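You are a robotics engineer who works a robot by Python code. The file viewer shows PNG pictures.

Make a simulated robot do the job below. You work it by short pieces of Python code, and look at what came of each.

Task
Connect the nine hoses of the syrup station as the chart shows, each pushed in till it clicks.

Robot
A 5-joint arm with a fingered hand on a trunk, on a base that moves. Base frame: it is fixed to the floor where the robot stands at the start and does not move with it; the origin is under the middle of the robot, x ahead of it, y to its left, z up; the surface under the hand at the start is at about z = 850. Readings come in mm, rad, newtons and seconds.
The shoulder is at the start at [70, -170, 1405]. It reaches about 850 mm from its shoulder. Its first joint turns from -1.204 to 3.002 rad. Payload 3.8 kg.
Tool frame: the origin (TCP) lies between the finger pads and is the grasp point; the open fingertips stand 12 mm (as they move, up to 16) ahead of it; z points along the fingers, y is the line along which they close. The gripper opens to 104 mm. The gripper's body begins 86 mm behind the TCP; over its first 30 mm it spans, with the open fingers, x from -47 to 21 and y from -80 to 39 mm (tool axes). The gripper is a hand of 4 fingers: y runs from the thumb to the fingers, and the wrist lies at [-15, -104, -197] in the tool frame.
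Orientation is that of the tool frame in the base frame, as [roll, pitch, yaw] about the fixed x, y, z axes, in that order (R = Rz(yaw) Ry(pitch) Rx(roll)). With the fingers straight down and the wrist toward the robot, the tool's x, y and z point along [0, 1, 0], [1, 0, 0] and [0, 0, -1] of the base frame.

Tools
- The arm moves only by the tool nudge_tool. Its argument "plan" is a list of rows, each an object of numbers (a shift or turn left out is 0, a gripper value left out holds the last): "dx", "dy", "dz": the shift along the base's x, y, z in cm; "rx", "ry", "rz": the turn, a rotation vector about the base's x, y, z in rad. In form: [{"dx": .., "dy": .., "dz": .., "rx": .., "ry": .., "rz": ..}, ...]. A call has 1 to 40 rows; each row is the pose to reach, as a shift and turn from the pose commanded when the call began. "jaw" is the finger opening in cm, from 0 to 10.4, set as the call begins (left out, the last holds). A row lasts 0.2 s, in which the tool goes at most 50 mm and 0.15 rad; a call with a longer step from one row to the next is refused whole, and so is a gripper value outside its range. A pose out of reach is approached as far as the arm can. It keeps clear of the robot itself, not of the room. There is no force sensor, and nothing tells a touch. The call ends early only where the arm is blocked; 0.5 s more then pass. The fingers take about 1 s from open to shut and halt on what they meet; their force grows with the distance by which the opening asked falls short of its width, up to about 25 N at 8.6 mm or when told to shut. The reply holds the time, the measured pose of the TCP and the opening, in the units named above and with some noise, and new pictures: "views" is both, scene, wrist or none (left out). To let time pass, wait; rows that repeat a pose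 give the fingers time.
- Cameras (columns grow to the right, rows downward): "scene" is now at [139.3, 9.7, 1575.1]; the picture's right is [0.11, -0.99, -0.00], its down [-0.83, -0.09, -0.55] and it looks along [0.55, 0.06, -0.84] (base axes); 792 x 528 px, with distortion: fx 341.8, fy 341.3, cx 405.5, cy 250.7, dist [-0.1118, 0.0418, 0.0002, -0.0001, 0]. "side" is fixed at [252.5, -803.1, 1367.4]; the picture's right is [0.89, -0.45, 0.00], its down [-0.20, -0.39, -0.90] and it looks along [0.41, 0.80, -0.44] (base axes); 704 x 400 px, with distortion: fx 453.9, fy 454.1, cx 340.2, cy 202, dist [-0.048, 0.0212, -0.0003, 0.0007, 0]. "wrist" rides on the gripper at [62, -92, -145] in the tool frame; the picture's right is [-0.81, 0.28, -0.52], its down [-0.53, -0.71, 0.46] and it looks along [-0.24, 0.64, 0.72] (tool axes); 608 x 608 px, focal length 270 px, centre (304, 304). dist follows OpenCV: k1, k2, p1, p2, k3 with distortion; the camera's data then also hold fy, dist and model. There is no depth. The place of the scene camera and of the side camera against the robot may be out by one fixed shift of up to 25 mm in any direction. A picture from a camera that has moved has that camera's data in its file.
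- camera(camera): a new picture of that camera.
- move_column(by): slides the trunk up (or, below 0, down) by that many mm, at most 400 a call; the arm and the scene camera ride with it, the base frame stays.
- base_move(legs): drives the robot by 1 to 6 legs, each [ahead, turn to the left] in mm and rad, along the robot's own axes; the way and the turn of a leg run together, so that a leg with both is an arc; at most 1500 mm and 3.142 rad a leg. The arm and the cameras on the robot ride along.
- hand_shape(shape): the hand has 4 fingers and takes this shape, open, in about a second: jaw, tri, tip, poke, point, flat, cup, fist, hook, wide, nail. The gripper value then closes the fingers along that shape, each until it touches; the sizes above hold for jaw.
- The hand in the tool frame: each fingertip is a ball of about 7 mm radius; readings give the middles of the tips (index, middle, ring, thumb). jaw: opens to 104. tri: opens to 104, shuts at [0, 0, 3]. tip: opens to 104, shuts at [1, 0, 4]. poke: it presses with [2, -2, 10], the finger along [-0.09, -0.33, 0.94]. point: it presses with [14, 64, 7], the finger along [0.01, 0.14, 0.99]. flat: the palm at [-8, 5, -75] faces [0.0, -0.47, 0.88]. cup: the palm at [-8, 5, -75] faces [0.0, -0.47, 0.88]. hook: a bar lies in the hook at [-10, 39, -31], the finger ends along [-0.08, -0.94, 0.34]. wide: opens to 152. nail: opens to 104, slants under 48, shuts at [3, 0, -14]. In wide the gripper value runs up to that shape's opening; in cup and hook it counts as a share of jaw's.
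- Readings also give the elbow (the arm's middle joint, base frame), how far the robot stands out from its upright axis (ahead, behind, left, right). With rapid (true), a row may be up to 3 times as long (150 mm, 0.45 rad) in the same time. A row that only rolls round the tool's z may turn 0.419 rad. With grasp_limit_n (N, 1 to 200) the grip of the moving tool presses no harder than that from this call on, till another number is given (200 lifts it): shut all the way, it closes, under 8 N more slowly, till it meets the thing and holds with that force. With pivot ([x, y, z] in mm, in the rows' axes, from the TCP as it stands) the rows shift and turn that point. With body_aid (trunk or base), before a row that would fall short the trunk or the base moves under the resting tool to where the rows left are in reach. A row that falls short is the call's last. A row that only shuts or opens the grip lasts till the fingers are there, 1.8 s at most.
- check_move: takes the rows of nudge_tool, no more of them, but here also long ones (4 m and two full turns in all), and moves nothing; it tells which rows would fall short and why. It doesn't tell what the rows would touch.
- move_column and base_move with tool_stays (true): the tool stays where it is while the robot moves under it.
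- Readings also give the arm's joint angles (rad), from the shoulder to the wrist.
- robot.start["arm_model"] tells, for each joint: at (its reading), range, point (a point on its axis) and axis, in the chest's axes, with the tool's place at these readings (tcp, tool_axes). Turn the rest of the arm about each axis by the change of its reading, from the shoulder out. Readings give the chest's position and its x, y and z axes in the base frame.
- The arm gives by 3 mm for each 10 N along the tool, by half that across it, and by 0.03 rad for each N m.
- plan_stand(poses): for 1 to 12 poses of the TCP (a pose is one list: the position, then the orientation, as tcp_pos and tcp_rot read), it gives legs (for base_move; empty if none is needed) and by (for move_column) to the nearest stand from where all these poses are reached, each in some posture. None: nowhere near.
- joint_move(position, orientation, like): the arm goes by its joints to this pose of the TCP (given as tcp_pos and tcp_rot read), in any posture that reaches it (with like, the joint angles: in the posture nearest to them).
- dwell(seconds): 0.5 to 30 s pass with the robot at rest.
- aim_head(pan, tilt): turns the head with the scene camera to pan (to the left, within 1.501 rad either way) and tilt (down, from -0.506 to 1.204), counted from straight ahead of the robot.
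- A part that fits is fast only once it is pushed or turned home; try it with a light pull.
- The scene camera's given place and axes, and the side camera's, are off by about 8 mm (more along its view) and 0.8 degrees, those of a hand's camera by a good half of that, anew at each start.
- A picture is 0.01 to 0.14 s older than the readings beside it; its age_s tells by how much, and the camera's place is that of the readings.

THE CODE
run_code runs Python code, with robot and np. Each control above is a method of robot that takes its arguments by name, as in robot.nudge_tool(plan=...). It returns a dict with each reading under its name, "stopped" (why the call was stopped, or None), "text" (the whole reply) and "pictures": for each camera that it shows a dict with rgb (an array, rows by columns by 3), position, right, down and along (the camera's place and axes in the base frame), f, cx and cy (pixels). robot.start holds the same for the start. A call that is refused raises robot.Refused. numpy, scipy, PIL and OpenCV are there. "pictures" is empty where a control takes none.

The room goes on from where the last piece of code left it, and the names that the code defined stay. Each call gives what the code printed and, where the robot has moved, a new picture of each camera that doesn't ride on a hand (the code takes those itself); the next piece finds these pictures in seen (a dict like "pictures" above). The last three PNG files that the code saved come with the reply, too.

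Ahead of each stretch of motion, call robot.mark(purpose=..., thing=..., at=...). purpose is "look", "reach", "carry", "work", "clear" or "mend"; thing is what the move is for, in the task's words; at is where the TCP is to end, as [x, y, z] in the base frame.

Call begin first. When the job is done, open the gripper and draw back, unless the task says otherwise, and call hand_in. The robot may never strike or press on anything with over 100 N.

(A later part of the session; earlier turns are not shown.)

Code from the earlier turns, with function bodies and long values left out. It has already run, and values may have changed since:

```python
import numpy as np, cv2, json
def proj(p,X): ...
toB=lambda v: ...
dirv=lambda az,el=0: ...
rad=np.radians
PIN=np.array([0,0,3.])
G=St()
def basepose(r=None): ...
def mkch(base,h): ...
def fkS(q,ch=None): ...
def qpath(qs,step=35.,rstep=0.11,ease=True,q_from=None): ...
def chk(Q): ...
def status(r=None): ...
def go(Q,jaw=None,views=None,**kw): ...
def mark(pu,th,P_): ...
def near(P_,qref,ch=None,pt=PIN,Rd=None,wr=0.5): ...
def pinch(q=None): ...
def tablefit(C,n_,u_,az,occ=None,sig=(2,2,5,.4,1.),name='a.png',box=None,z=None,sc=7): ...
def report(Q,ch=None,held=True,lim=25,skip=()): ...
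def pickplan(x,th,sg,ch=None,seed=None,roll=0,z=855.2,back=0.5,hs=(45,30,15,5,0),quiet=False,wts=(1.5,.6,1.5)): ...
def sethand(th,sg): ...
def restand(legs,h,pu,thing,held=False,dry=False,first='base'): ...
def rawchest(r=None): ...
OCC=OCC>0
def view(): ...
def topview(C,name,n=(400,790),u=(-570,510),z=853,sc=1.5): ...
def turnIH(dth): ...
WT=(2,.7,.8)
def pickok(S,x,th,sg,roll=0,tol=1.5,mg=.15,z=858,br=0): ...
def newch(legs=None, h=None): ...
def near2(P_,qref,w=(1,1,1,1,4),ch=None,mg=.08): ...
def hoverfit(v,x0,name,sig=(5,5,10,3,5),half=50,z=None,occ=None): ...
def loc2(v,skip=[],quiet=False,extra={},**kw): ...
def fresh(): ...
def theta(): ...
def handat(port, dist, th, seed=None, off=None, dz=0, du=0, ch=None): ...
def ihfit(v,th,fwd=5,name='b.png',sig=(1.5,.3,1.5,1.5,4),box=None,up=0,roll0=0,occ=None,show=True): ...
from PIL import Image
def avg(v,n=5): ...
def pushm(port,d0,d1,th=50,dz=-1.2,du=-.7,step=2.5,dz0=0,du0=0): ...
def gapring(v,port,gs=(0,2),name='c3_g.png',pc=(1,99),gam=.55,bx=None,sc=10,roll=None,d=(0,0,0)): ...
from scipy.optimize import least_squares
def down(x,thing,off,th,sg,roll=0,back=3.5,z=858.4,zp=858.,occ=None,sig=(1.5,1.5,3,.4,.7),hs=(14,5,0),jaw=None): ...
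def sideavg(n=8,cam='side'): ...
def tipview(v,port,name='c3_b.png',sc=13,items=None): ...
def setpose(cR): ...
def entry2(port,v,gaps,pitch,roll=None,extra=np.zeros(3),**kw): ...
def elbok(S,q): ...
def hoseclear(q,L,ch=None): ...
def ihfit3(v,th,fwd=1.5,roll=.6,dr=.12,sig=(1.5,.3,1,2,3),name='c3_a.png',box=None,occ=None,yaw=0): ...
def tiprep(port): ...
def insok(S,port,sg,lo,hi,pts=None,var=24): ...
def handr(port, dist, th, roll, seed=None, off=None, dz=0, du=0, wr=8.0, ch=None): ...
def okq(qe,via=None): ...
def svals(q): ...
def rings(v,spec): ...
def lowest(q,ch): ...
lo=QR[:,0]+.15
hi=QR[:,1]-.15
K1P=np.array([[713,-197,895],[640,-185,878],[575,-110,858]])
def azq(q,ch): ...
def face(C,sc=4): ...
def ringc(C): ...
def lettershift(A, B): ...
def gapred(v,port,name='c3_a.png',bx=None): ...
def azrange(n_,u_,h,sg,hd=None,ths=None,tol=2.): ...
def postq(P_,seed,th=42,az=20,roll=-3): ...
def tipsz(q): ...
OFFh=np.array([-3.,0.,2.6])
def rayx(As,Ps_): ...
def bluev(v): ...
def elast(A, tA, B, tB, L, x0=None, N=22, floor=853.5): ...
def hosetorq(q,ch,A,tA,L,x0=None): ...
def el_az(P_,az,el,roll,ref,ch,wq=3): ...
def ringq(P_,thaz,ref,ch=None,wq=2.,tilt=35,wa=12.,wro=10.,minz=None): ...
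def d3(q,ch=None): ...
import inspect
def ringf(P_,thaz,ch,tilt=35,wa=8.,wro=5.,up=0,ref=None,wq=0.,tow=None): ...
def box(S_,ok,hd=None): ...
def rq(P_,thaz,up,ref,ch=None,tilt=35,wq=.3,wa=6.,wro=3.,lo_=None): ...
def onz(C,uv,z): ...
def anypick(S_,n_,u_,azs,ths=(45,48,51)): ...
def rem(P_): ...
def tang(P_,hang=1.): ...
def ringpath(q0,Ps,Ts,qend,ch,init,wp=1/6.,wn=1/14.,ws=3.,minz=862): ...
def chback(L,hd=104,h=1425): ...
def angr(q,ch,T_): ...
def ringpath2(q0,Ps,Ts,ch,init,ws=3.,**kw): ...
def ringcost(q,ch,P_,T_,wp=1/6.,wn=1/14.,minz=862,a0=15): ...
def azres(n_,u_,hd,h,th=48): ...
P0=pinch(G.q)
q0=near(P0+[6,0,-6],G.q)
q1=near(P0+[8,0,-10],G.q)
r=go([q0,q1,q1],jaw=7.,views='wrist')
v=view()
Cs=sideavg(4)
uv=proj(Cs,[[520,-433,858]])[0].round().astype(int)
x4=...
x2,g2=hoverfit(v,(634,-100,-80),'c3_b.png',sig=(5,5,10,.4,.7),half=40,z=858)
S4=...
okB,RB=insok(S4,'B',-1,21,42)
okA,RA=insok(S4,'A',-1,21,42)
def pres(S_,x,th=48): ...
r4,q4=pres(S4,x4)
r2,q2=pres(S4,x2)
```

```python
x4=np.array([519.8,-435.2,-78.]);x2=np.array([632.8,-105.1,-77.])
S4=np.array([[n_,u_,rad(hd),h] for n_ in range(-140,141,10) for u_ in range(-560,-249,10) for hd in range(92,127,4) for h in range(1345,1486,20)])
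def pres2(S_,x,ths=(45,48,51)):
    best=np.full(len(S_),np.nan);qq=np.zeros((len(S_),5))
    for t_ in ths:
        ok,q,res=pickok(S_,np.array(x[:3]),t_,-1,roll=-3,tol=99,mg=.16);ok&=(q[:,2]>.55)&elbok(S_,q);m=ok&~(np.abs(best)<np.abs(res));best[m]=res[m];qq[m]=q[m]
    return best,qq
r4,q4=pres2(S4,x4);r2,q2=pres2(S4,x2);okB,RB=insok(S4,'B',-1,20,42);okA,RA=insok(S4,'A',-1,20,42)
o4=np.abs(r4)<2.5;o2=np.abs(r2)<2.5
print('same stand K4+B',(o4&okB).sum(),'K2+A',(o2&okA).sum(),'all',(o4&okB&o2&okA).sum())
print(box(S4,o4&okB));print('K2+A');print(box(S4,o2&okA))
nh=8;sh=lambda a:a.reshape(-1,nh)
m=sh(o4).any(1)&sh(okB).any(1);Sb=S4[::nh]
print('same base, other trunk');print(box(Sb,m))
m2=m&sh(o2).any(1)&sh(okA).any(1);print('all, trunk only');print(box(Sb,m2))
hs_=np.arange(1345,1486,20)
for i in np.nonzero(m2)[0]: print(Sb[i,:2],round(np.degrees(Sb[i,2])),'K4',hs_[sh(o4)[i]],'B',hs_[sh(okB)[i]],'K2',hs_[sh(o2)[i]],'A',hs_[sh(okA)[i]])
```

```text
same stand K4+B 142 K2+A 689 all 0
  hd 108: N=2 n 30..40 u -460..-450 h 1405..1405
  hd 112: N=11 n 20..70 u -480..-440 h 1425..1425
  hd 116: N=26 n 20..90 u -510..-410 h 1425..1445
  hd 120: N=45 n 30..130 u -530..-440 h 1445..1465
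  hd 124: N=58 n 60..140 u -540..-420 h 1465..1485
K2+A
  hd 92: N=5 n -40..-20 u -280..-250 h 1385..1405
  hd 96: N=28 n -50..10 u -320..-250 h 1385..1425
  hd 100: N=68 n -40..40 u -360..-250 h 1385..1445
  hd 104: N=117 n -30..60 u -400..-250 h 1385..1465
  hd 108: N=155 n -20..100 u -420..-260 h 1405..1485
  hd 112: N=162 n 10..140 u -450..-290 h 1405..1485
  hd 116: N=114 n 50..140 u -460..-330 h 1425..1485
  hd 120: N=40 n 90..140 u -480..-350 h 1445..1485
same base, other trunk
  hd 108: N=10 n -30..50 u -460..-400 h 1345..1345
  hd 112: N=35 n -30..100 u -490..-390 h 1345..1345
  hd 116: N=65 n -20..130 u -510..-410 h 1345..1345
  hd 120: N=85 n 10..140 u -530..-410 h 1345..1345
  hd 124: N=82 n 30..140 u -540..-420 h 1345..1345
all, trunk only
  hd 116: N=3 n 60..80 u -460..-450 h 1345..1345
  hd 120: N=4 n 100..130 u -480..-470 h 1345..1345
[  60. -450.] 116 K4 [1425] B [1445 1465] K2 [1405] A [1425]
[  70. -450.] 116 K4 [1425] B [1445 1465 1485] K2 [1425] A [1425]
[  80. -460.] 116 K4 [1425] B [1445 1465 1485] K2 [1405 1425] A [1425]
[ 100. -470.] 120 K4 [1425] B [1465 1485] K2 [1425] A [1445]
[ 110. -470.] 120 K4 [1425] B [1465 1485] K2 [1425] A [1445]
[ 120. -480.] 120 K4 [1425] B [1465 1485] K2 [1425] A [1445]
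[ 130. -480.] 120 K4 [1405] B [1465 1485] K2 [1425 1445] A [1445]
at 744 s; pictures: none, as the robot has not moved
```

```python
S5=np.array([[n_,u_,rad(hd),h] for n_,u_ in [(50,-445),(55,-455),(60,-450),(65,-460),(70,-470)] for hd in (114,116,118,120) for h in (1415,1425,1435,1445)])
r4,q4=pres2(S5,x4,(48,));r2,q2=pres2(S5,x2,(48,));okB,RB=insok(S5,'B',-1,15,45);okA,RA=insok(S5,'A',-1,15,45)
for i in np.nonzero(okB&(np.abs(r4)<3.5))[0]:
    s=S5[i];print(s[:2].round(),round(np.degrees(s[2])),s[3],'B',RB[i].round(),'A',RA[i].round(),'K4',r4[i].round(1),q4[i,[0,3]].round(2),'K2',r2[i].round(1),q2[i,2].round(2))
```

```text
[  50. -445.] 114 1435.0 B [33. 34. 23. 23.] A [28. 29. 18. 18.] K4 2.1 [-0.98 -1.49] K2 nan 0.0
[  50. -445.] 114 1445.0 B [33. 34. 23. 22.] A [28. 29. 18. 17.] K4 3.1 [-0.95 -1.47] K2 nan 0.0
[  50. -445.] 116 1445.0 B [33. 34. 24. 23.] A [29. 30. 18. 18.] K4 2.0 [-0.97 -1.45] K2 nan 0.0
[  50. -445.] 118 1445.0 B [34. 35. 24. 24.] A [29. 30. 19. 19.] K4 0.9 [-0.99 -1.43] K2 nan 0.0
[  55. -455.] 114 1435.0 B [32. 33. 23. 22.] A [28. 28. 18. 17.] K4 1.9 [-0.97 -1.52] K2 nan 0.0
[  55. -455.] 114 1445.0 B [32. 33. 22. 21.] A [28. 29. 17. 16.] K4 2.9 [-0.94 -1.5 ] K2 nan 0.0
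[  55. -455.] 116 1435.0 B [33. 33. 24. 23.] A [28. 29. 19. 18.] K4 0.7 [-0.99 -1.5 ] K2 nan 0.0
[  55. -455.] 116 1445.0 B [33. 33. 23. 22.] A [28. 29. 18. 17.] K4 1.7 [-0.95 -1.48] K2 nan 0.0
[  55. -455.] 118 1445.0 B [33. 34. 24. 23.] A [29. 30. 19. 18.] K4 0.6 [-0.97 -1.46] K2 nan 0.0
[  55. -455.] 120 1445.0 B [34. 34. 24. 24.] A [29. 30. 19. 19.] K4 -0.5 [-0.99 -1.44] K2 nan 0.0
[  60. -450.] 114 1435.0 B [33. 33. 24. 23.] A [28. 29. 19. 18.] K4 2.8 [-0.97 -1.52] K2 nan 0.0
[  60. -450.] 116 1445.0 B [33. 34. 24. 23.] A [29. 30. 19. 18.] K4 2.6 [-0.96 -1.49] K2 nan 0.0
[  60. -450.] 118 1445.0 B [34. 35. 25. 24.] A [29. 30. 20. 19.] K4 1.5 [-0.98 -1.47] K2 nan 0.0
[  65. -460.] 114 1435.0 B [32. 33. 23. 23.] A [28. 28. 18. 17.] K4 2.6 [-0.95 -1.55] K2 nan 0.0
[  65. -460.] 116 1445.0 B [33. 33. 23. 23.] A [28. 29. 18. 18.] K4 2.4 [-0.94 -1.51] K2 nan 0.0
[  65. -460.] 118 1445.0 B [33. 34. 24. 23.] A [29. 30. 19. 19.] K4 1.1 [-0.96 -1.5 ] K2 nan 0.0
[  65. -460.] 120 1445.0 B [34. 34. 25. 24.] A [29. 30. 20. 19.] K4 -0.0 [-0.98 -1.48] K2 nan 0.0
[  70. -470.] 114 1435.0 B [31. 32. 22. 22.] A [27. 28. 17. 17.] K4 2.4 [-0.94 -1.58] K2 nan 0.0
[  70. -470.] 116 1435.0 B [32. 33. 23. 23.] A [28. 28. 18. 18.] K4 1.1 [-0.96 -1.56] K2 nan 0.0
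[  70. -470.] 116 1445.0 B [32. 33. 22. 22.] A [28. 29. 18. 17.] K4 2.1 [-0.93 -1.54] K2 nan 0.0
[  70. -470.] 118 1445.0 B [32. 33. 23. 23.] A [28. 29. 18. 18.] K4 0.9 [-0.94 -1.52] K2 nan 0.0
[  70. -470.] 120 1445.0 B [33. 34. 24. 24.] A [29. 29. 19. 19.] K4 -0.4 [-0.96 -1.5 ] K2 nan 0.0
at 744 s; pictures: none, as the robot has not moved
```

```python
sethand(48,-1)
chB=mkch([55,-455,rad(117)],1440)
qsK=pickplan(x4-[OFFh[0],OFFh[1],0],48,-1,ch=chB,seed=np.array([-.97,.5,1.45,-1.48,1.8]),roll=-3,z=858-OFFh[2],back=6,hs=(32,14,5,0),wts=WT)
for q in qsK: print(d3(q,chB))
qB=handat('B',49,48,seed=np.array([-.1,.9,1.,-.6,2.5]),ch=chB);print(d3(qB,chB))
q=qB
for d_,th_ in [(49,48),(35,48),(27.5,43),(19.5,50),(6,51.5)]:
    q=handat('B',d_,th_,seed=q,ch=chB);print(d_,d3(q,chB));report([q],chB,held=False,lim=18);print(hoseclear(q,K1P,chB))
print(d3(qsK[0]))
```

```text
pick q [-0.96  0.48  1.48 -1.48  1.8 ] err roll,pitch,yaw [-0.   0.  -0.2] 0.0
q [-1.06  0.52  1.63 -1.54  1.84] pinch [ 522. -429.  887.] thumb az -165 up -3 tilt 47 (toward -71) low 878 sv 129
q [-1.01  0.5   1.55 -1.51  1.82] pinch [ 522. -429.  869.] thumb az -166 up -3 tilt 47 (toward -73) low 861 sv 129
q [-0.98  0.49  1.5  -1.49  1.81] pinch [ 522. -429.  860.] thumb az -167 up -3 tilt 48 (toward -74) low 852 sv 127
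q [-0.96  0.48  1.48 -1.48  1.8 ] pinch [ 522. -429.  855.] thumb az -167 up -2 tilt 48 (toward -74) low 847 sv 126
q [-0.92  0.98  1.04 -0.4   0.72] pinch [ 702. -151.  893.] thumb az -89 up 26 tilt 52 (toward -21) low 876 sv 77
49 q [-0.92  0.98  1.04 -0.4   0.72] pinch [ 702. -151.  893.] thumb az -89 up 26 tilt 52 (toward -21) low 876 sv 77
clear C/tip2:10@0 | margin 0.23
(11, 'tip2')
35 q [-0.88  0.97  0.96 -0.33  0.7 ] pinch [ 716. -151.  893.] thumb az -89 up 25 tilt 52 (toward -20) low 876 sv 73
clear C/tip2:7@0 | margin 0.27
(10, 'tip2')
27.5 q [-0.88  0.97  0.89 -0.2   0.8 ] pinch [ 724. -151.  893.] thumb az -89 up 21 tilt 47 (toward -21) low 879 sv 69
clear C/tip2:4@0 block/rpip:8@0 block/rdip:10@0 block/ttip:17@0 block/tip2:18@0 | margin 0.27
(10, 'tip2')
19.5 q [-0.83  0.95  0.87 -0.29  0.62] pinch [ 732. -151.  893.] thumb az -88 up 26 tilt 54 (toward -19) low 876 sv 67
clear block/rpip:5@0 C/tip2:6@0 block/rdip:7@0 block/ttip:9@0 block/itip:10@0 block/tip2:10@0 block/idip:14@0 block/mdip:14@0 block/mpip:15@0 | margin 0.32
(16, 'tip2')
6 q [-0.77  0.93  0.77 -0.24  0.55] pinch [ 745. -151.  893.] thumb az -88 up 26 tilt 55 (toward -18) low 876 sv 59
clear block/rpip:-7@0 block/rdip:-5@0 block/ttip:-5@0 block/tip2:-4@0 block/itip:-3@0 block/idip:1@0 block/mdip:1@0 block/mpip:2@0 C/tip2:7@0 block/imid:11@0 | margin 0.38
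(26, 'tip2')
q [-1.06  0.52  1.63 -1.54  1.84] pinch [ 420. -639.  932.] thumb az 159 up -3 tilt 47 (toward -107) low 923 sv 129
at 744 s; pictures: none, as the robot has not moved
```

```python
BLUE=np.array([[713,-289,895],[670,-292,888],[630,-310,875],[600,-350,866],[598,-390,865],[620,-430,873],[670,-454,888],[713,-457,895]],float)
K1Q=np.array([[713,-197,895],[670,-196,888],[625,-190,872],[577,-135,856],[543,-70,854],[527,0,854]],float)
K3Q=np.array([[713,-243,895],[670,-243,888],[622,-242,872],[545,-198,856],[510,-150,854],[487,-90,854]],float)
def carryopt(q0,qe,Ps,ch,minz,q0min=-1.02,wp=1/12.,ws=4.,els=None):
    n=len(Ps);l_=lo.copy();l_[0]=q0min
    def f(x):
        K=x.reshape(n,5);A=np.vstack([q0,K,qe]);o=[]
        for i,(q,P_) in enumerate(zip(K,Ps)):
            p_,R=fkS(q,ch);a_=R@G.ax
            o+=list((p_+R@PIN-P_)*wp*np.array([1,1,2]))+[max(0,minz[i]-lowest(q,ch))/2,max(0,45-svals(q))/5,(np.degrees(np.arcsin(a_[2]))-els[i])/6]
        o+=list((np.diff(A,axis=0)*ws*.5).ravel())+list((np.diff(A,2,axis=0)*ws*.5).ravel())
        return np.array(o)
    init=np.array([q0+(qe-q0)*t for t in np.linspace(0,1,n+2)[1:-1]])
    so=least_squares(f,np.clip(init,l_+.01,hi-.01).ravel(),bounds=(np.tile(l_,n),np.tile(hi,n)),max_nfev=80);return so.x.reshape(n,5)
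def d4(q,ch=None):
    ch=ch or G.ch;p_,R=fkS(q,ch);a_=R@G.ax
    return 'q %s pinch %s az %d el %d roll %d low %d sv %d'%(q.round(2),(p_+R@PIN).round(),np.degrees(np.arctan2(a_[1],a_[0])),np.degrees(np.arcsin(a_[2])),np.degrees(np.arcsin(-R[2,1])),lowest(q,ch),svals(q))
for st in [(55,-455,117,1440),(65,-465,118,1450)]:
    chB=mkch([st[0],st[1],rad(st[2])],st[3])
    qsK=pickplan(x4-[OFFh[0],OFFh[1],0],48,-1,ch=chB,seed=np.array([-.97,.5,1.45,-1.48,1.8]),roll=-3,z=858-OFFh[2],back=6,hs=(14,5,0),wts=WT)
    qB=handat('B',49,48,seed=np.array([-.9,.9,1.,-.6,.7]),ch=chB)
    Ps=np.array([(522,-405,880),(540,-335,900),(580,-255,915),(630,-190,918),(675,-155,905)],float)
    Kc=carryopt(qsK[-1],qB,Ps,chB,[865,880,895,895,885],els=[4,6,6,5,2])
    for q in list(Kc)+[qB]: print(d4(q,chB),[hoseclear(q,L_,chB)[0] for L_ in (BLUE,K3Q,K1Q)])
    print(okq(qB,via=[qsK[0]]+list(Kc)) if False else '')
    Q_=qpath(list(Kc)+[qB],q_from=qsK[-1],step=22,rstep=.07);print([min(hoseclear(q,L_,chB)[0] for L_ in (BLUE,K3Q,K1Q)) for q in Q_])
Qt=np.vstack([qpath([qsK[0]],step=45,rstep=.14,ease=False),qpath(list(Kc)+[qB],q_from=qsK[0],step=45,rstep=.14,ease=False)]);print(len(Qt),chk(Qt))
```

```text
pick q [-0.96  0.48  1.48 -1.48  1.8 ] err roll,pitch,yaw [-0.   0.  -0.2] 0.0
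q [-1.02  0.54  1.61 -1.52  1.64] pinch [ 522. -405.  880.] az -68 el 4 roll 2 low 871 sv 127 [40, 127, 170]
q [-1.02  0.68  1.68 -1.51  1.49] pinch [ 541. -335.  900.] az -55 el 5 roll 6 low 890 sv 117 [50, 67, 107]
q [-1.02  0.85  1.64 -1.38  1.35] pinch [ 580. -255.  915.] az -41 el 6 roll 9 low 904 sv 101 [74, 35, 49]
q [-1.02  0.97  1.49 -1.09  1.2 ] pinch [ 630. -190.  918.] az -26 el 5 roll 13 low 906 sv 84 [89, 48, 28]
q [-0.97  1.    1.25 -0.73  0.99] pinch [ 674. -155.  905.] az -13 el 2 roll 19 low 891 sv 79 [99, 53, 21]
q [-0.92  0.98  1.04 -0.4   0.72] pinch [ 702. -151.  893.] az 0 el 0 roll 26 low 876 sv 77 [98, 53, 12]

[29, 32, 37, 41, 42, 44, 47, 52, 50, 44, 38, 35, 36, 34, 31, 28, 27, 24, 23, 21, 19, 17, 15, 13, 12]
pick q [-0.92  0.46  1.44 -1.49  1.79] err roll,pitch,yaw [-0.1  0.  -0.7] 0.02
q [-0.99  0.53  1.59 -1.5   1.59] pinch [ 522. -405.  880.] az -66 el 4 roll 5 low 870 sv 127 [40, 126, 169]
q [-1.01  0.67  1.67 -1.45  1.39] pinch [ 541. -335.  900.] az -50 el 5 roll 11 low 889 sv 116 [51, 65, 106]
q [-1.02  0.84  1.63 -1.3   1.23] pinch [ 580. -255.  915.] az -33 el 6 roll 15 low 902 sv 99 [74, 33, 48]
q [-1.01  0.96  1.47 -1.03  1.08] pinch [ 630. -190.  918.] az -20 el 5 roll 18 low 904 sv 85 [88, 50, 28]
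q [-0.93  0.97  1.23 -0.7   0.9 ] pinch [ 674. -155.  905.] az -10 el 2 roll 21 low 890 sv 81 [99, 54, 22]
q [-0.87  0.95  1.02 -0.41  0.69] pinch [ 702. -151.  893.] az 0 el 0 roll 25 low 876 sv 77 [98, 52, 12]

[29, 31, 35, 38, 40, 42, 43, 44, 49, 54, 45, 39, 35, 33, 35, 32, 30, 27, 26, 23, 24, 21, 19, 16, 13, 12]
22 every row is in reach
at 744 s; pictures: scene, side
```

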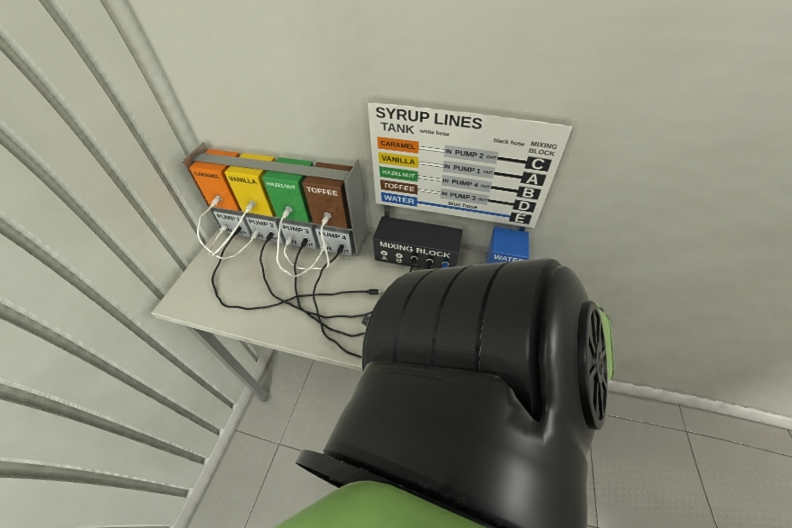

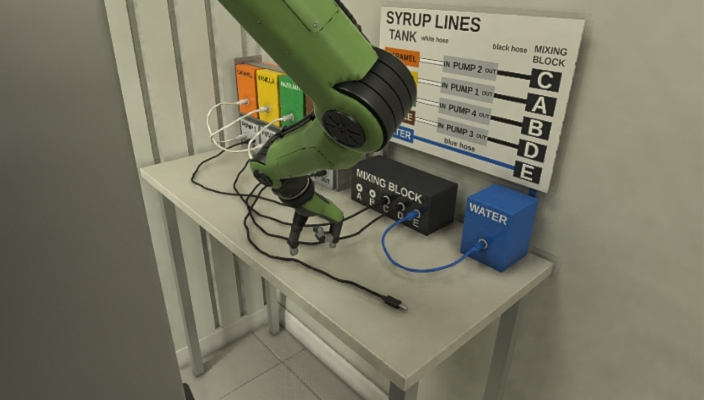

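```python
chB=mkch([65,-465,rad(118)],1450)
xh=x4.copy();xh[:2]-=16*dirv(rad(x4[2]))[:2]
qh=pickplan(xh-[OFFh[0],OFFh[1],0],48,-1,ch=chB,seed=np.array([-.97,.5,1.45,-1.48,1.8]),roll=-3,z=884-OFFh[2],back=6,hs=(0,),wts=WT)[-1];print(d4(qh,chB));print(d4(qh))
qv=near2(pinch(G.q)*.6+pinch(qh)*.4+[10,0,18],G.q*.6+qh*.4)
Qa=qpath([qv,qh],step=42,rstep=.13);print(chk(Qa),len(Qa),[int(lowest(q,G.ch)) for q in Qa]);report(Qa,held=False)
restand([(0,rad(36.4)),(-86,0)],1450,'reach','x',dry=qh)
if 'every' in chk(Qa):
    mark('reach','PUMP 4 OUT hose plug',np.array([x4[0],x4[1],858]))
    r=go(Qa,jaw=2.6)
    G.r=robot.base_move(legs=[[0.,float(rad(36.4))],[-86.,0.]]);G.stand+=1;print(G.r['stopped']);newch(legs=True)
    c1_=rawchest()[0]
    G.r=robot.move_column(by=-35.);c2_,Rc_=rawchest();print(c1_,c2_,np.degrees(np.arctan2(Rc_[1,0],Rc_[0,0])))
    G.ch=mkch([(c1_[0]+c2_[0])/2,(c1_[1]+c2_[1])/2,basepose()[0][2]],1450);status()
    v=avg(fresh(),2);Image.fromarray(v['C']['rgb']).resize((1216,1216),Image.BICUBIC).save('c3_w.png')
    x,g=hoverfit(v,x4,'c3_a.png',sig=(4,4,6,.4,.7),z=858)
```

```text
pick q [-0.98  0.5   1.59 -1.57  1.8 ] err roll,pitch,yaw [ 0.3 -0.1  2.1] 0.05
q [-0.98  0.5   1.59 -1.57  1.8 ] pinch [ 518. -414.  881.] az -75 el 0 roll -3 low 873 sv 129
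q [-0.98  0.5   1.59 -1.57  1.8 ] pinch [ 420. -617.  916.] az -112 el 0 roll -3 low 908 sv 129
every row is in reach 12 [891, 896, 902, 909, 914, 916, 916, 915, 913, 911, 909, 908]
clear  | margin 0.17
restand clear {'table': (23, 'tip2')} end [  64.97 -465.23] 118.0
t 747.5 stop None pinch [ 417.9 -618.6  915.8] err [-2.  -1.5 -0.7] [ 0.65  0.01 -0.45] gap 26.7 dq [-0.001 -0.007 -0.006  0.014  0.008] base [  24.6 -389.3] 81.6 1485.0
None
stand [  63.2 -462.9] 117.64 1485.0 raw [  63.2 -462.9 1488. ]
[  63.16 -462.94 1488.  ] [  64.58 -464.24 1452.9 ] 117.63577034292
t 752.0 stop None pinch [ 517.9 -419.5  881.3] err [ 0.5 -4.2 -0.2] [ 0.48  0.3  -0.25] gap 26.7 dq [-0.006 -0.005 -0.001  0.014  0.01 ] base [  63.9 -463.6] 117.64 1450.0
marks m3 lD maxres 0.09 d [ 0.2 -0.7  0.5  0.3 -0.6 -1. ] pinch [ 518.2 -419.7  881.9] off [ 0.8 -4.5  0.5]
table fit [ 520.3 -433.5  -80.1  857.6    0.8    0.3] 314.2
at 752 s; pictures: scene, side, c3_w.png, c3_a.png
```

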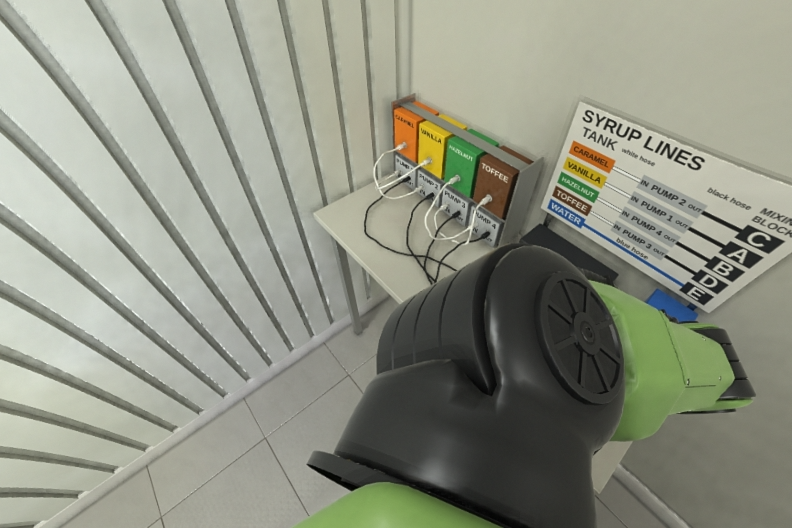

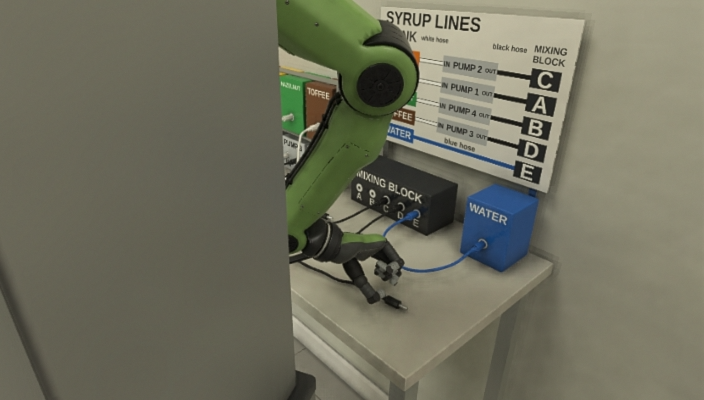

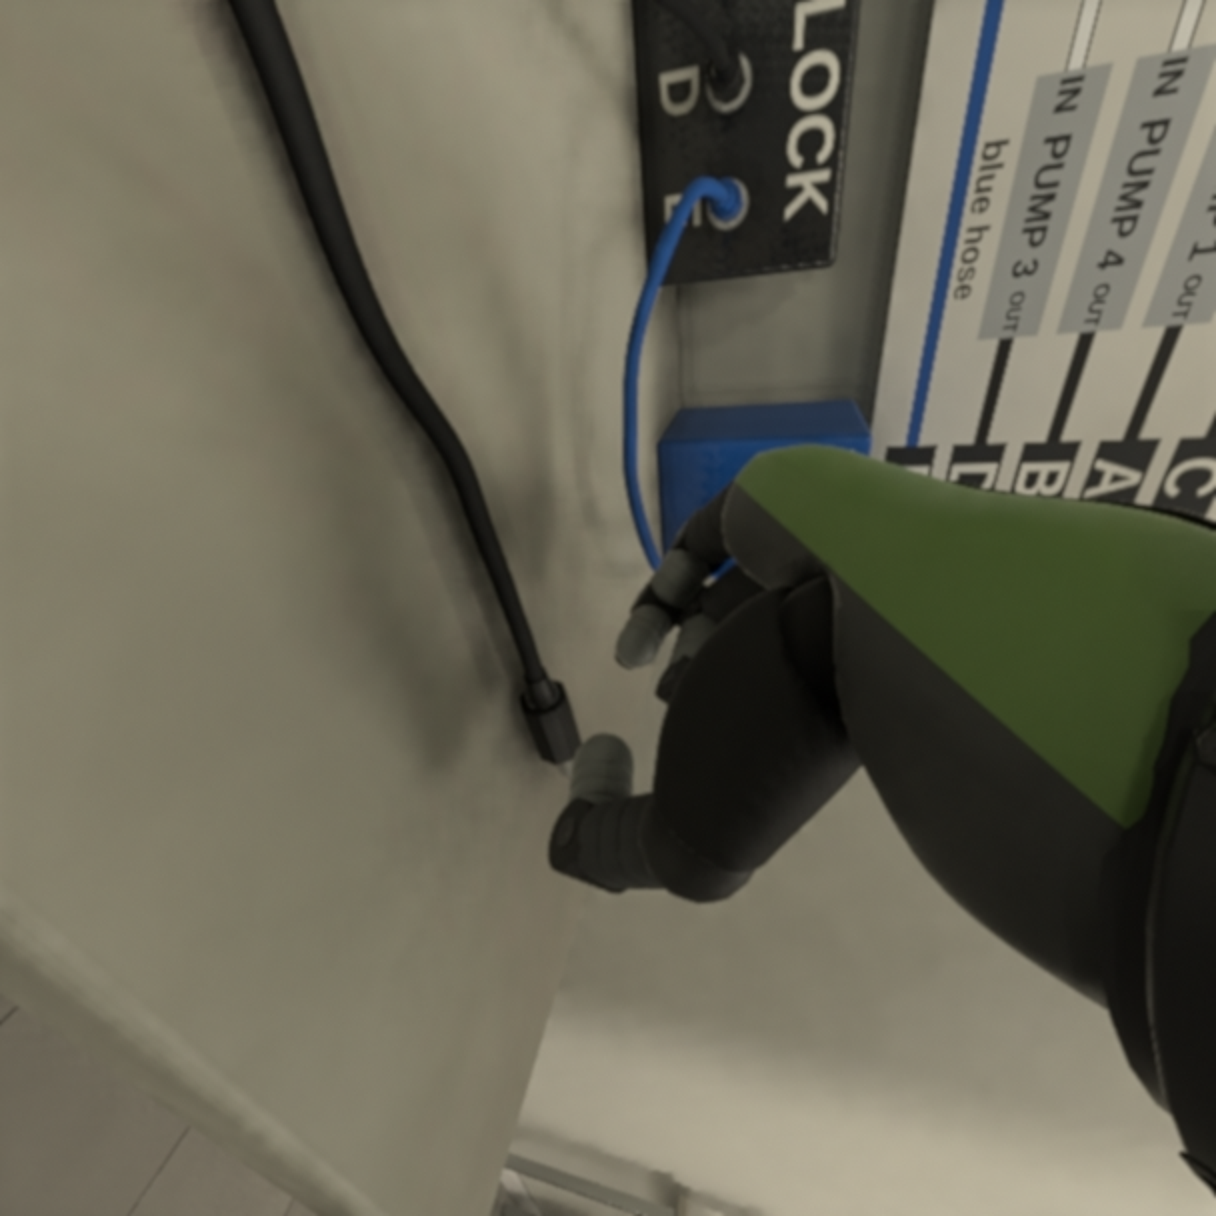

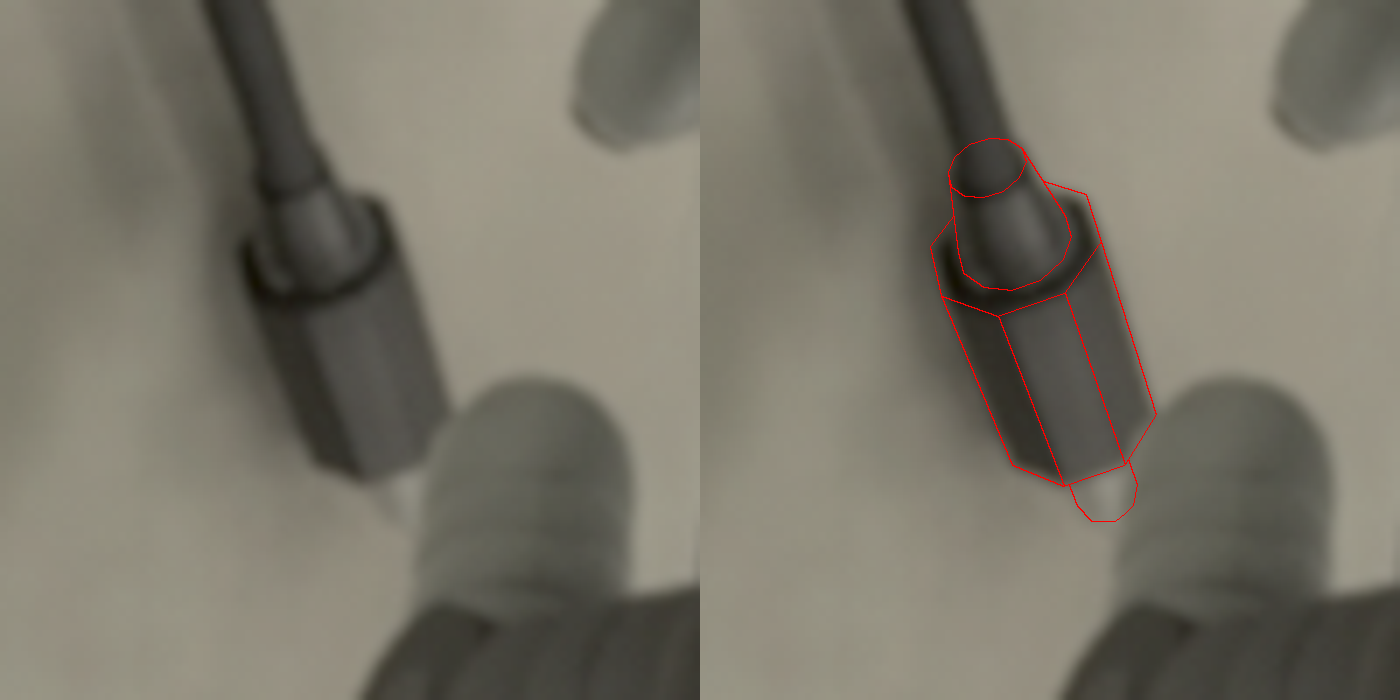

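```python
xa=x.copy();offa=v['off'].copy()
x,g,v=down(xa,'PUMP 4 OUT hose plug',offa,47,-1,roll=-3,back=6,z=858.2,zp=857.8,occ=OCC,hs=(13,5,0))
print(d4(G.q),tipsz(G.q))
```

```text
pick q [-0.93  0.47  1.47 -1.5   1.81] err roll,pitch,yaw [ 0.2 -0.1  1.3] 0.03
t 754.0 stop None pinch [ 519.6 -428.2  858.6] err [ 1.1 -5.1  0.7] [ 0.6   0.35 -0.28] gap 26.7 dq [-0.011 -0.003  0.002  0.016  0.011] base [  63.9 -463.6] 117.64 1450.0
marks  maxres 0.0 d [0. 0. 0. 0. 0. 0.] pinch [ 519.8 -427.7  858.9] off [ 1.4 -4.6  1.3]
table fit [ 520.7 -433.6  -79.7  858.     1.1    0.4] 235.6
tips z [860.7, 859.6] tips-plug (fwd,left,up) [-5.1  0.9  2.2] PIN-plug [-5.9  0.2  0.9]
q [-0.93  0.47  1.47 -1.5   1.81] pinch [ 518. -423.  858.] az -78 el -1 roll -3 low 849 sv 126 {'itip': 3.4, 'idip': 8.1, 'ttip': 3.1, 'tip2': 2.3, 'cam': 37.7}
at 754 s; pictures: scene, side, c3_a.png
```

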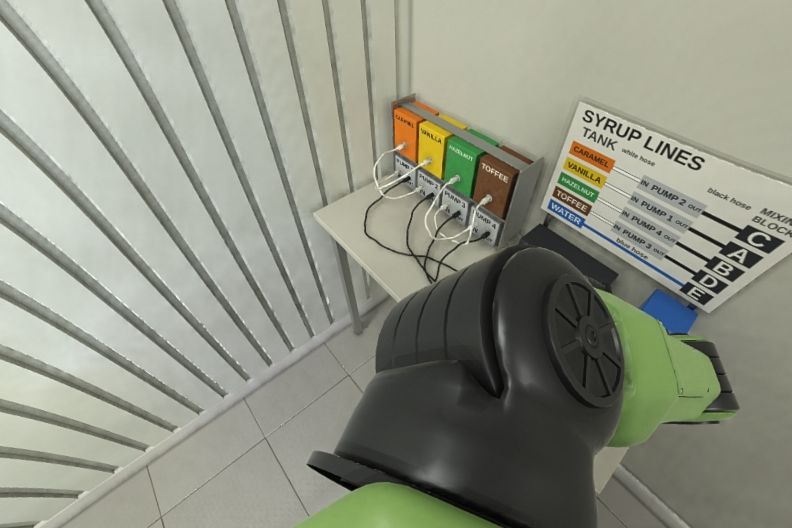

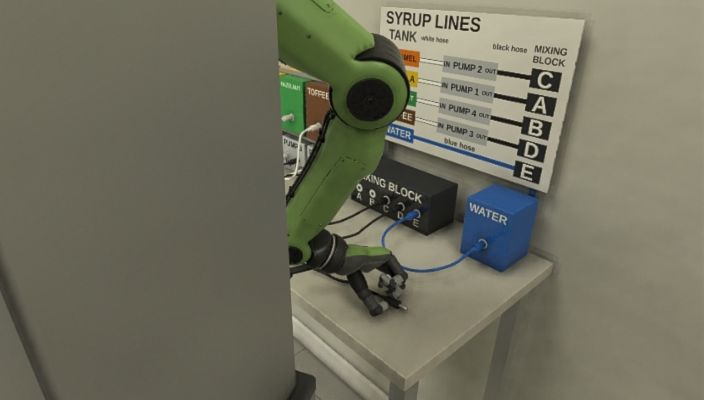

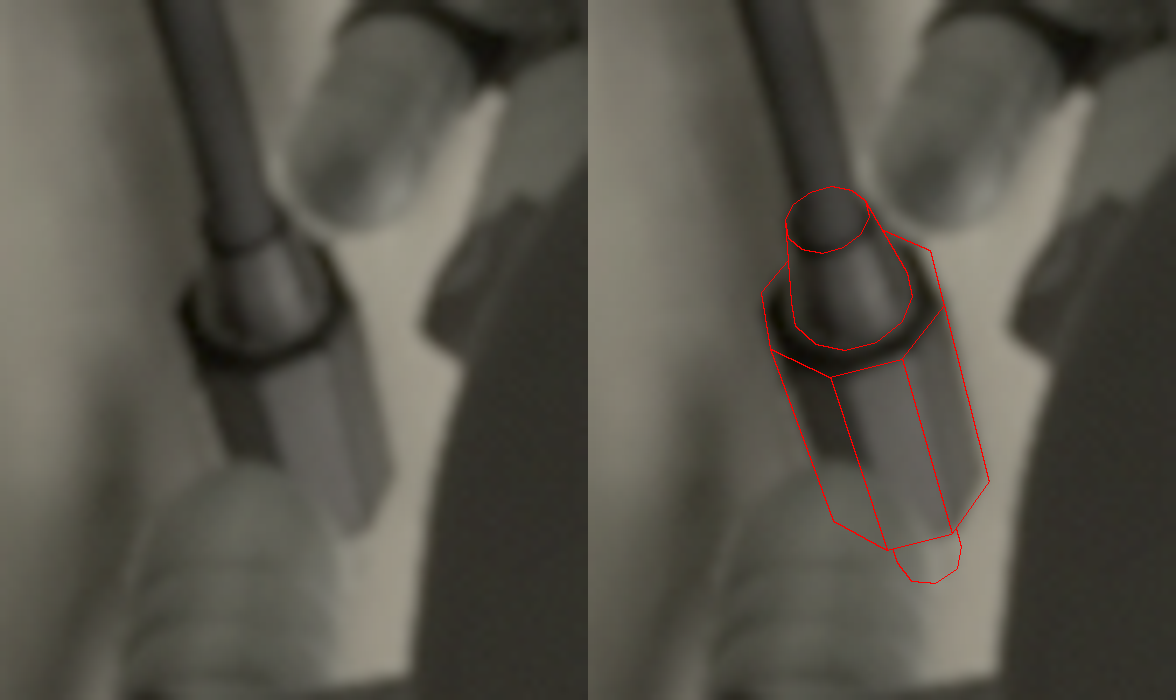

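```python
q1=near(pinch(G.q)+[0,0,-.9],G.q,wr=2)
r=go([q1,q1,q1],jaw=0.,grasp_limit_n=6,views='wrist');print(r['fingertips'])
v=avg(loc2(view()),3)
xi=ihfit(v,47,fwd=6,roll0=.4,name='c3_a.png');print(theta())
```

```text
t 755.1 stop None pinch [ 517.8 -428.   857.6] err [-0.7 -4.8  0.6] [ 0.61  0.31 -0.23] gap 13.5 dq [-0.01  -0.002  0.001  0.017  0.012] base [  63.9 -463.6] 117.64 1450.0
[[4.9, 12.6, -14.1], [-8.4, -4.3, -47.9], [-25.0, -6.5, -56.4], [1.8, -16.0, -15.7]]
marks  maxres 0.0 d [0. 0. 0. 0. 0. 0.] pinch [ 519.  -427.1  857.5] off [ 0.6 -4.   0.7]
ih fit [ 0.3  0.2 -0.   0.1  1.2  0.5] 203
plug centre vs tips (fwd,left,up) [ 6.7  0.1 -0.1] yaw -1.1 theta 45.9 tip dist 28.8
45.90179992609473
at 755 s; pictures: scene, side, c3_a.png
```

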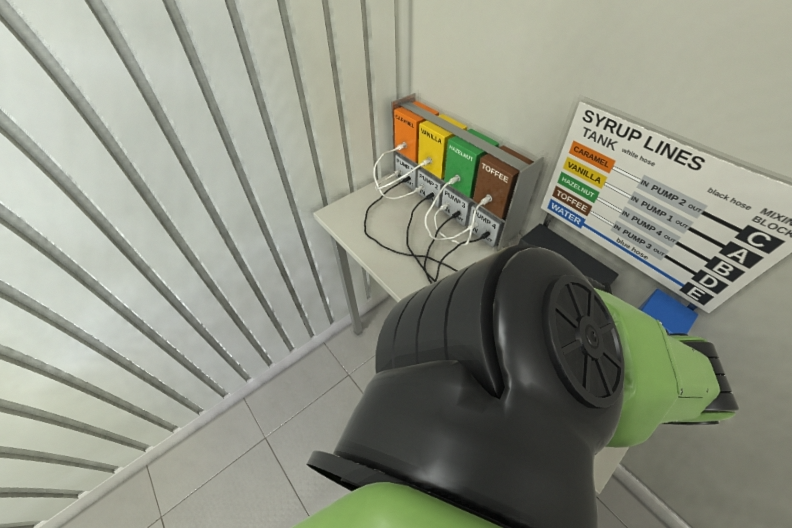

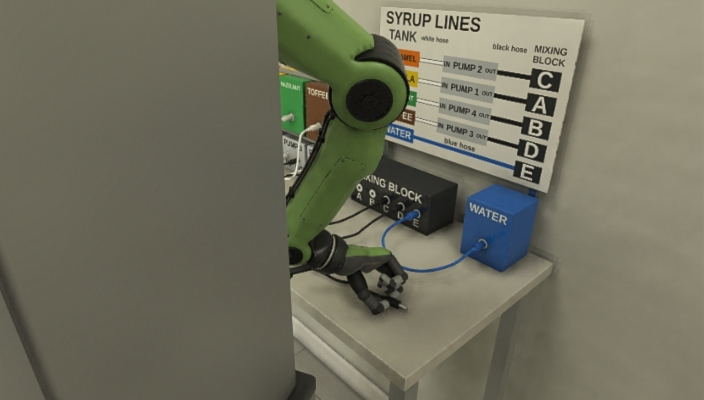

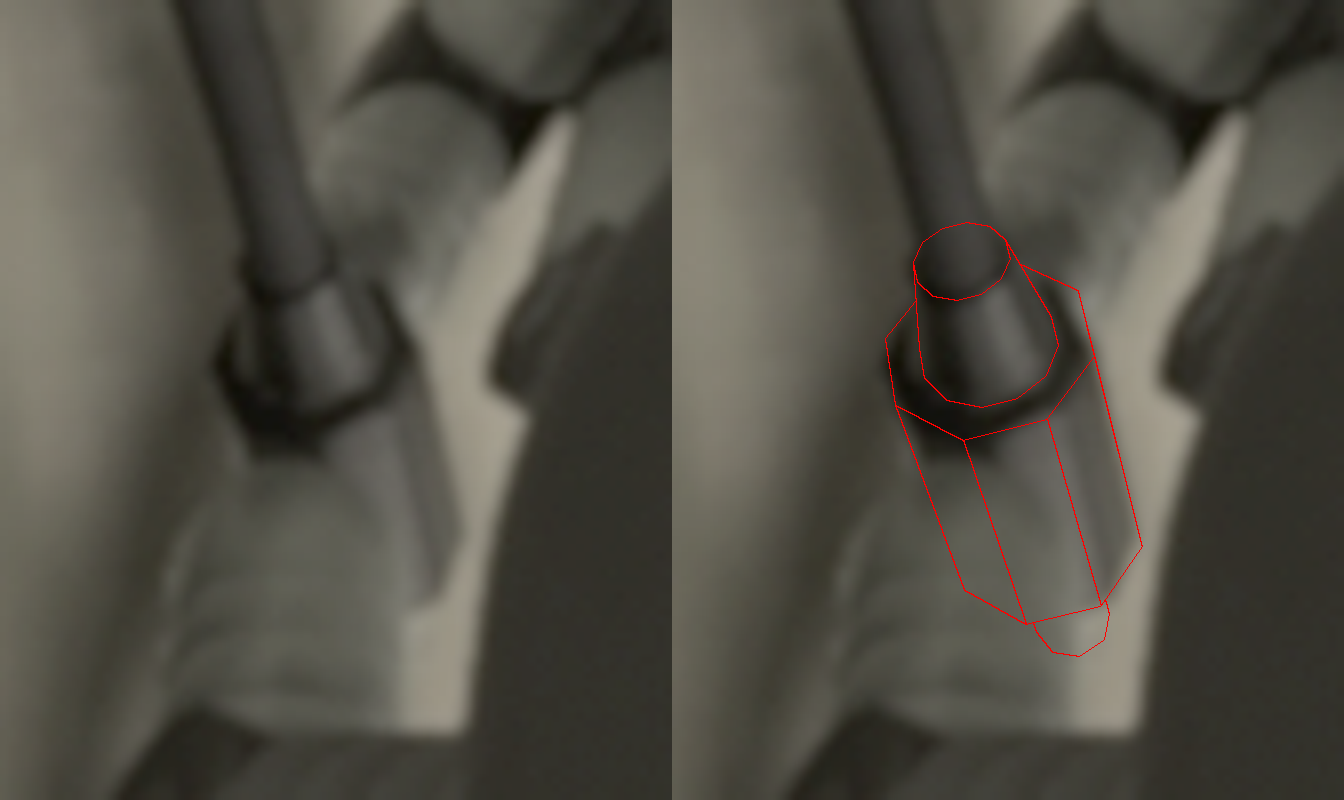

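```python
vpick=v;cpick=(G.c.copy(),G.Rp.copy())
OFFp=np.array([.3,-4.,.8])
qB=handat('B',52,45,seed=np.array([-.9,.9,1.,-.6,.7]),dz=1.)
Ps=np.array([(521,-405,878),(540,-335,900),(580,-255,915),(628,-187,917),(672,-151,904)],float)
Kc=carryopt(G.q,qB,Ps,G.ch,[865,880,895,895,885],els=[4,6,6,4,1])
ql=near(pinch(G.q)+[0,3,7],G.q,wr=2)
Qc=qpath([ql]+list(Kc)+[qB],step=22,rstep=.07);print(len(Qc),chk(Qc));report(Qc);print([min(hoseclear(q,L_)[0] for L_ in (BLUE,K3Q,K1Q)) for q in Qc]);print(d4(qB))
if 'every' in chk(Qc):
    mark('carry','PUMP 4 OUT hose plug to B',fkS(qB)[0])
    r=go(Qc,grasp_limit_n=13,views='wrist');print(r['fingertips'])
    v=avg(view(),5);Image.fromarray(v['C']['rgb']).resize((1216,1216),Image.BICUBIC).save('c3_w.png')
    v=rings(v,dict(A=8))
    xi=ihfit(v,44,fwd=6.3,roll0=.5,name='c3_a.png');print(theta());tiprep('B')
```

```text
26 every row is in reach
clear table/tip2:5@0 table/ttip:6@0 table/plug:6@0 table/itip:7@0 table/idip:11@0 table/ntip:13@0 C/tip2:13@25 block/ntip:17@25 table/imid:18@0 | margin 0.13
[34, 37, 38, 39, 40, 42, 43, 45, 51, 53, 45, 39, 34, 35, 36, 32, 30, 28, 26, 25, 23, 21, 20, 18, 16, 15]
q [-0.9   0.97  1.05 -0.38  0.77] pinch [ 697. -147.  895.] az 0 el -1 roll 23 low 880 sv 79
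t 760.8 stop None pinch [ 697.1 -150.9  896.3] err [ 0.3 -3.9  0.7] [ 0.01  0.47 -0.43] gap 10.0 dq [-0.007 -0.002  0.001  0.005  0.011] base [  63.9 -463.6] 117.64 1450.0
[[2.9, 12.7, -13.5], [-8.4, -3.2, -57.2], [-24.8, -5.4, -65.0], [3.1, -14.9, -15.6]]
marks A maxres 0.01 d [  66.4   -2.2 -110.2    0.4    0.8   -0.3] pinch [ 763.1 -151.9  785.2] off [  66.4   -4.8 -110.2]
ih fit [-1.   0.1 -0.7 -0.7  1.7  0.2] 122
plug centre vs tips (fwd,left,up) [ 5.5 -0.1 -0.8] yaw 0.8 theta 42.1 tip dist 27.7
42.10800526647271
tip-port [  47.2   -1.9 -108.8] yaw,el [-1.1  2.9]
at 761 s; pictures: scene, side, c3_w.png, c3_a.png
```

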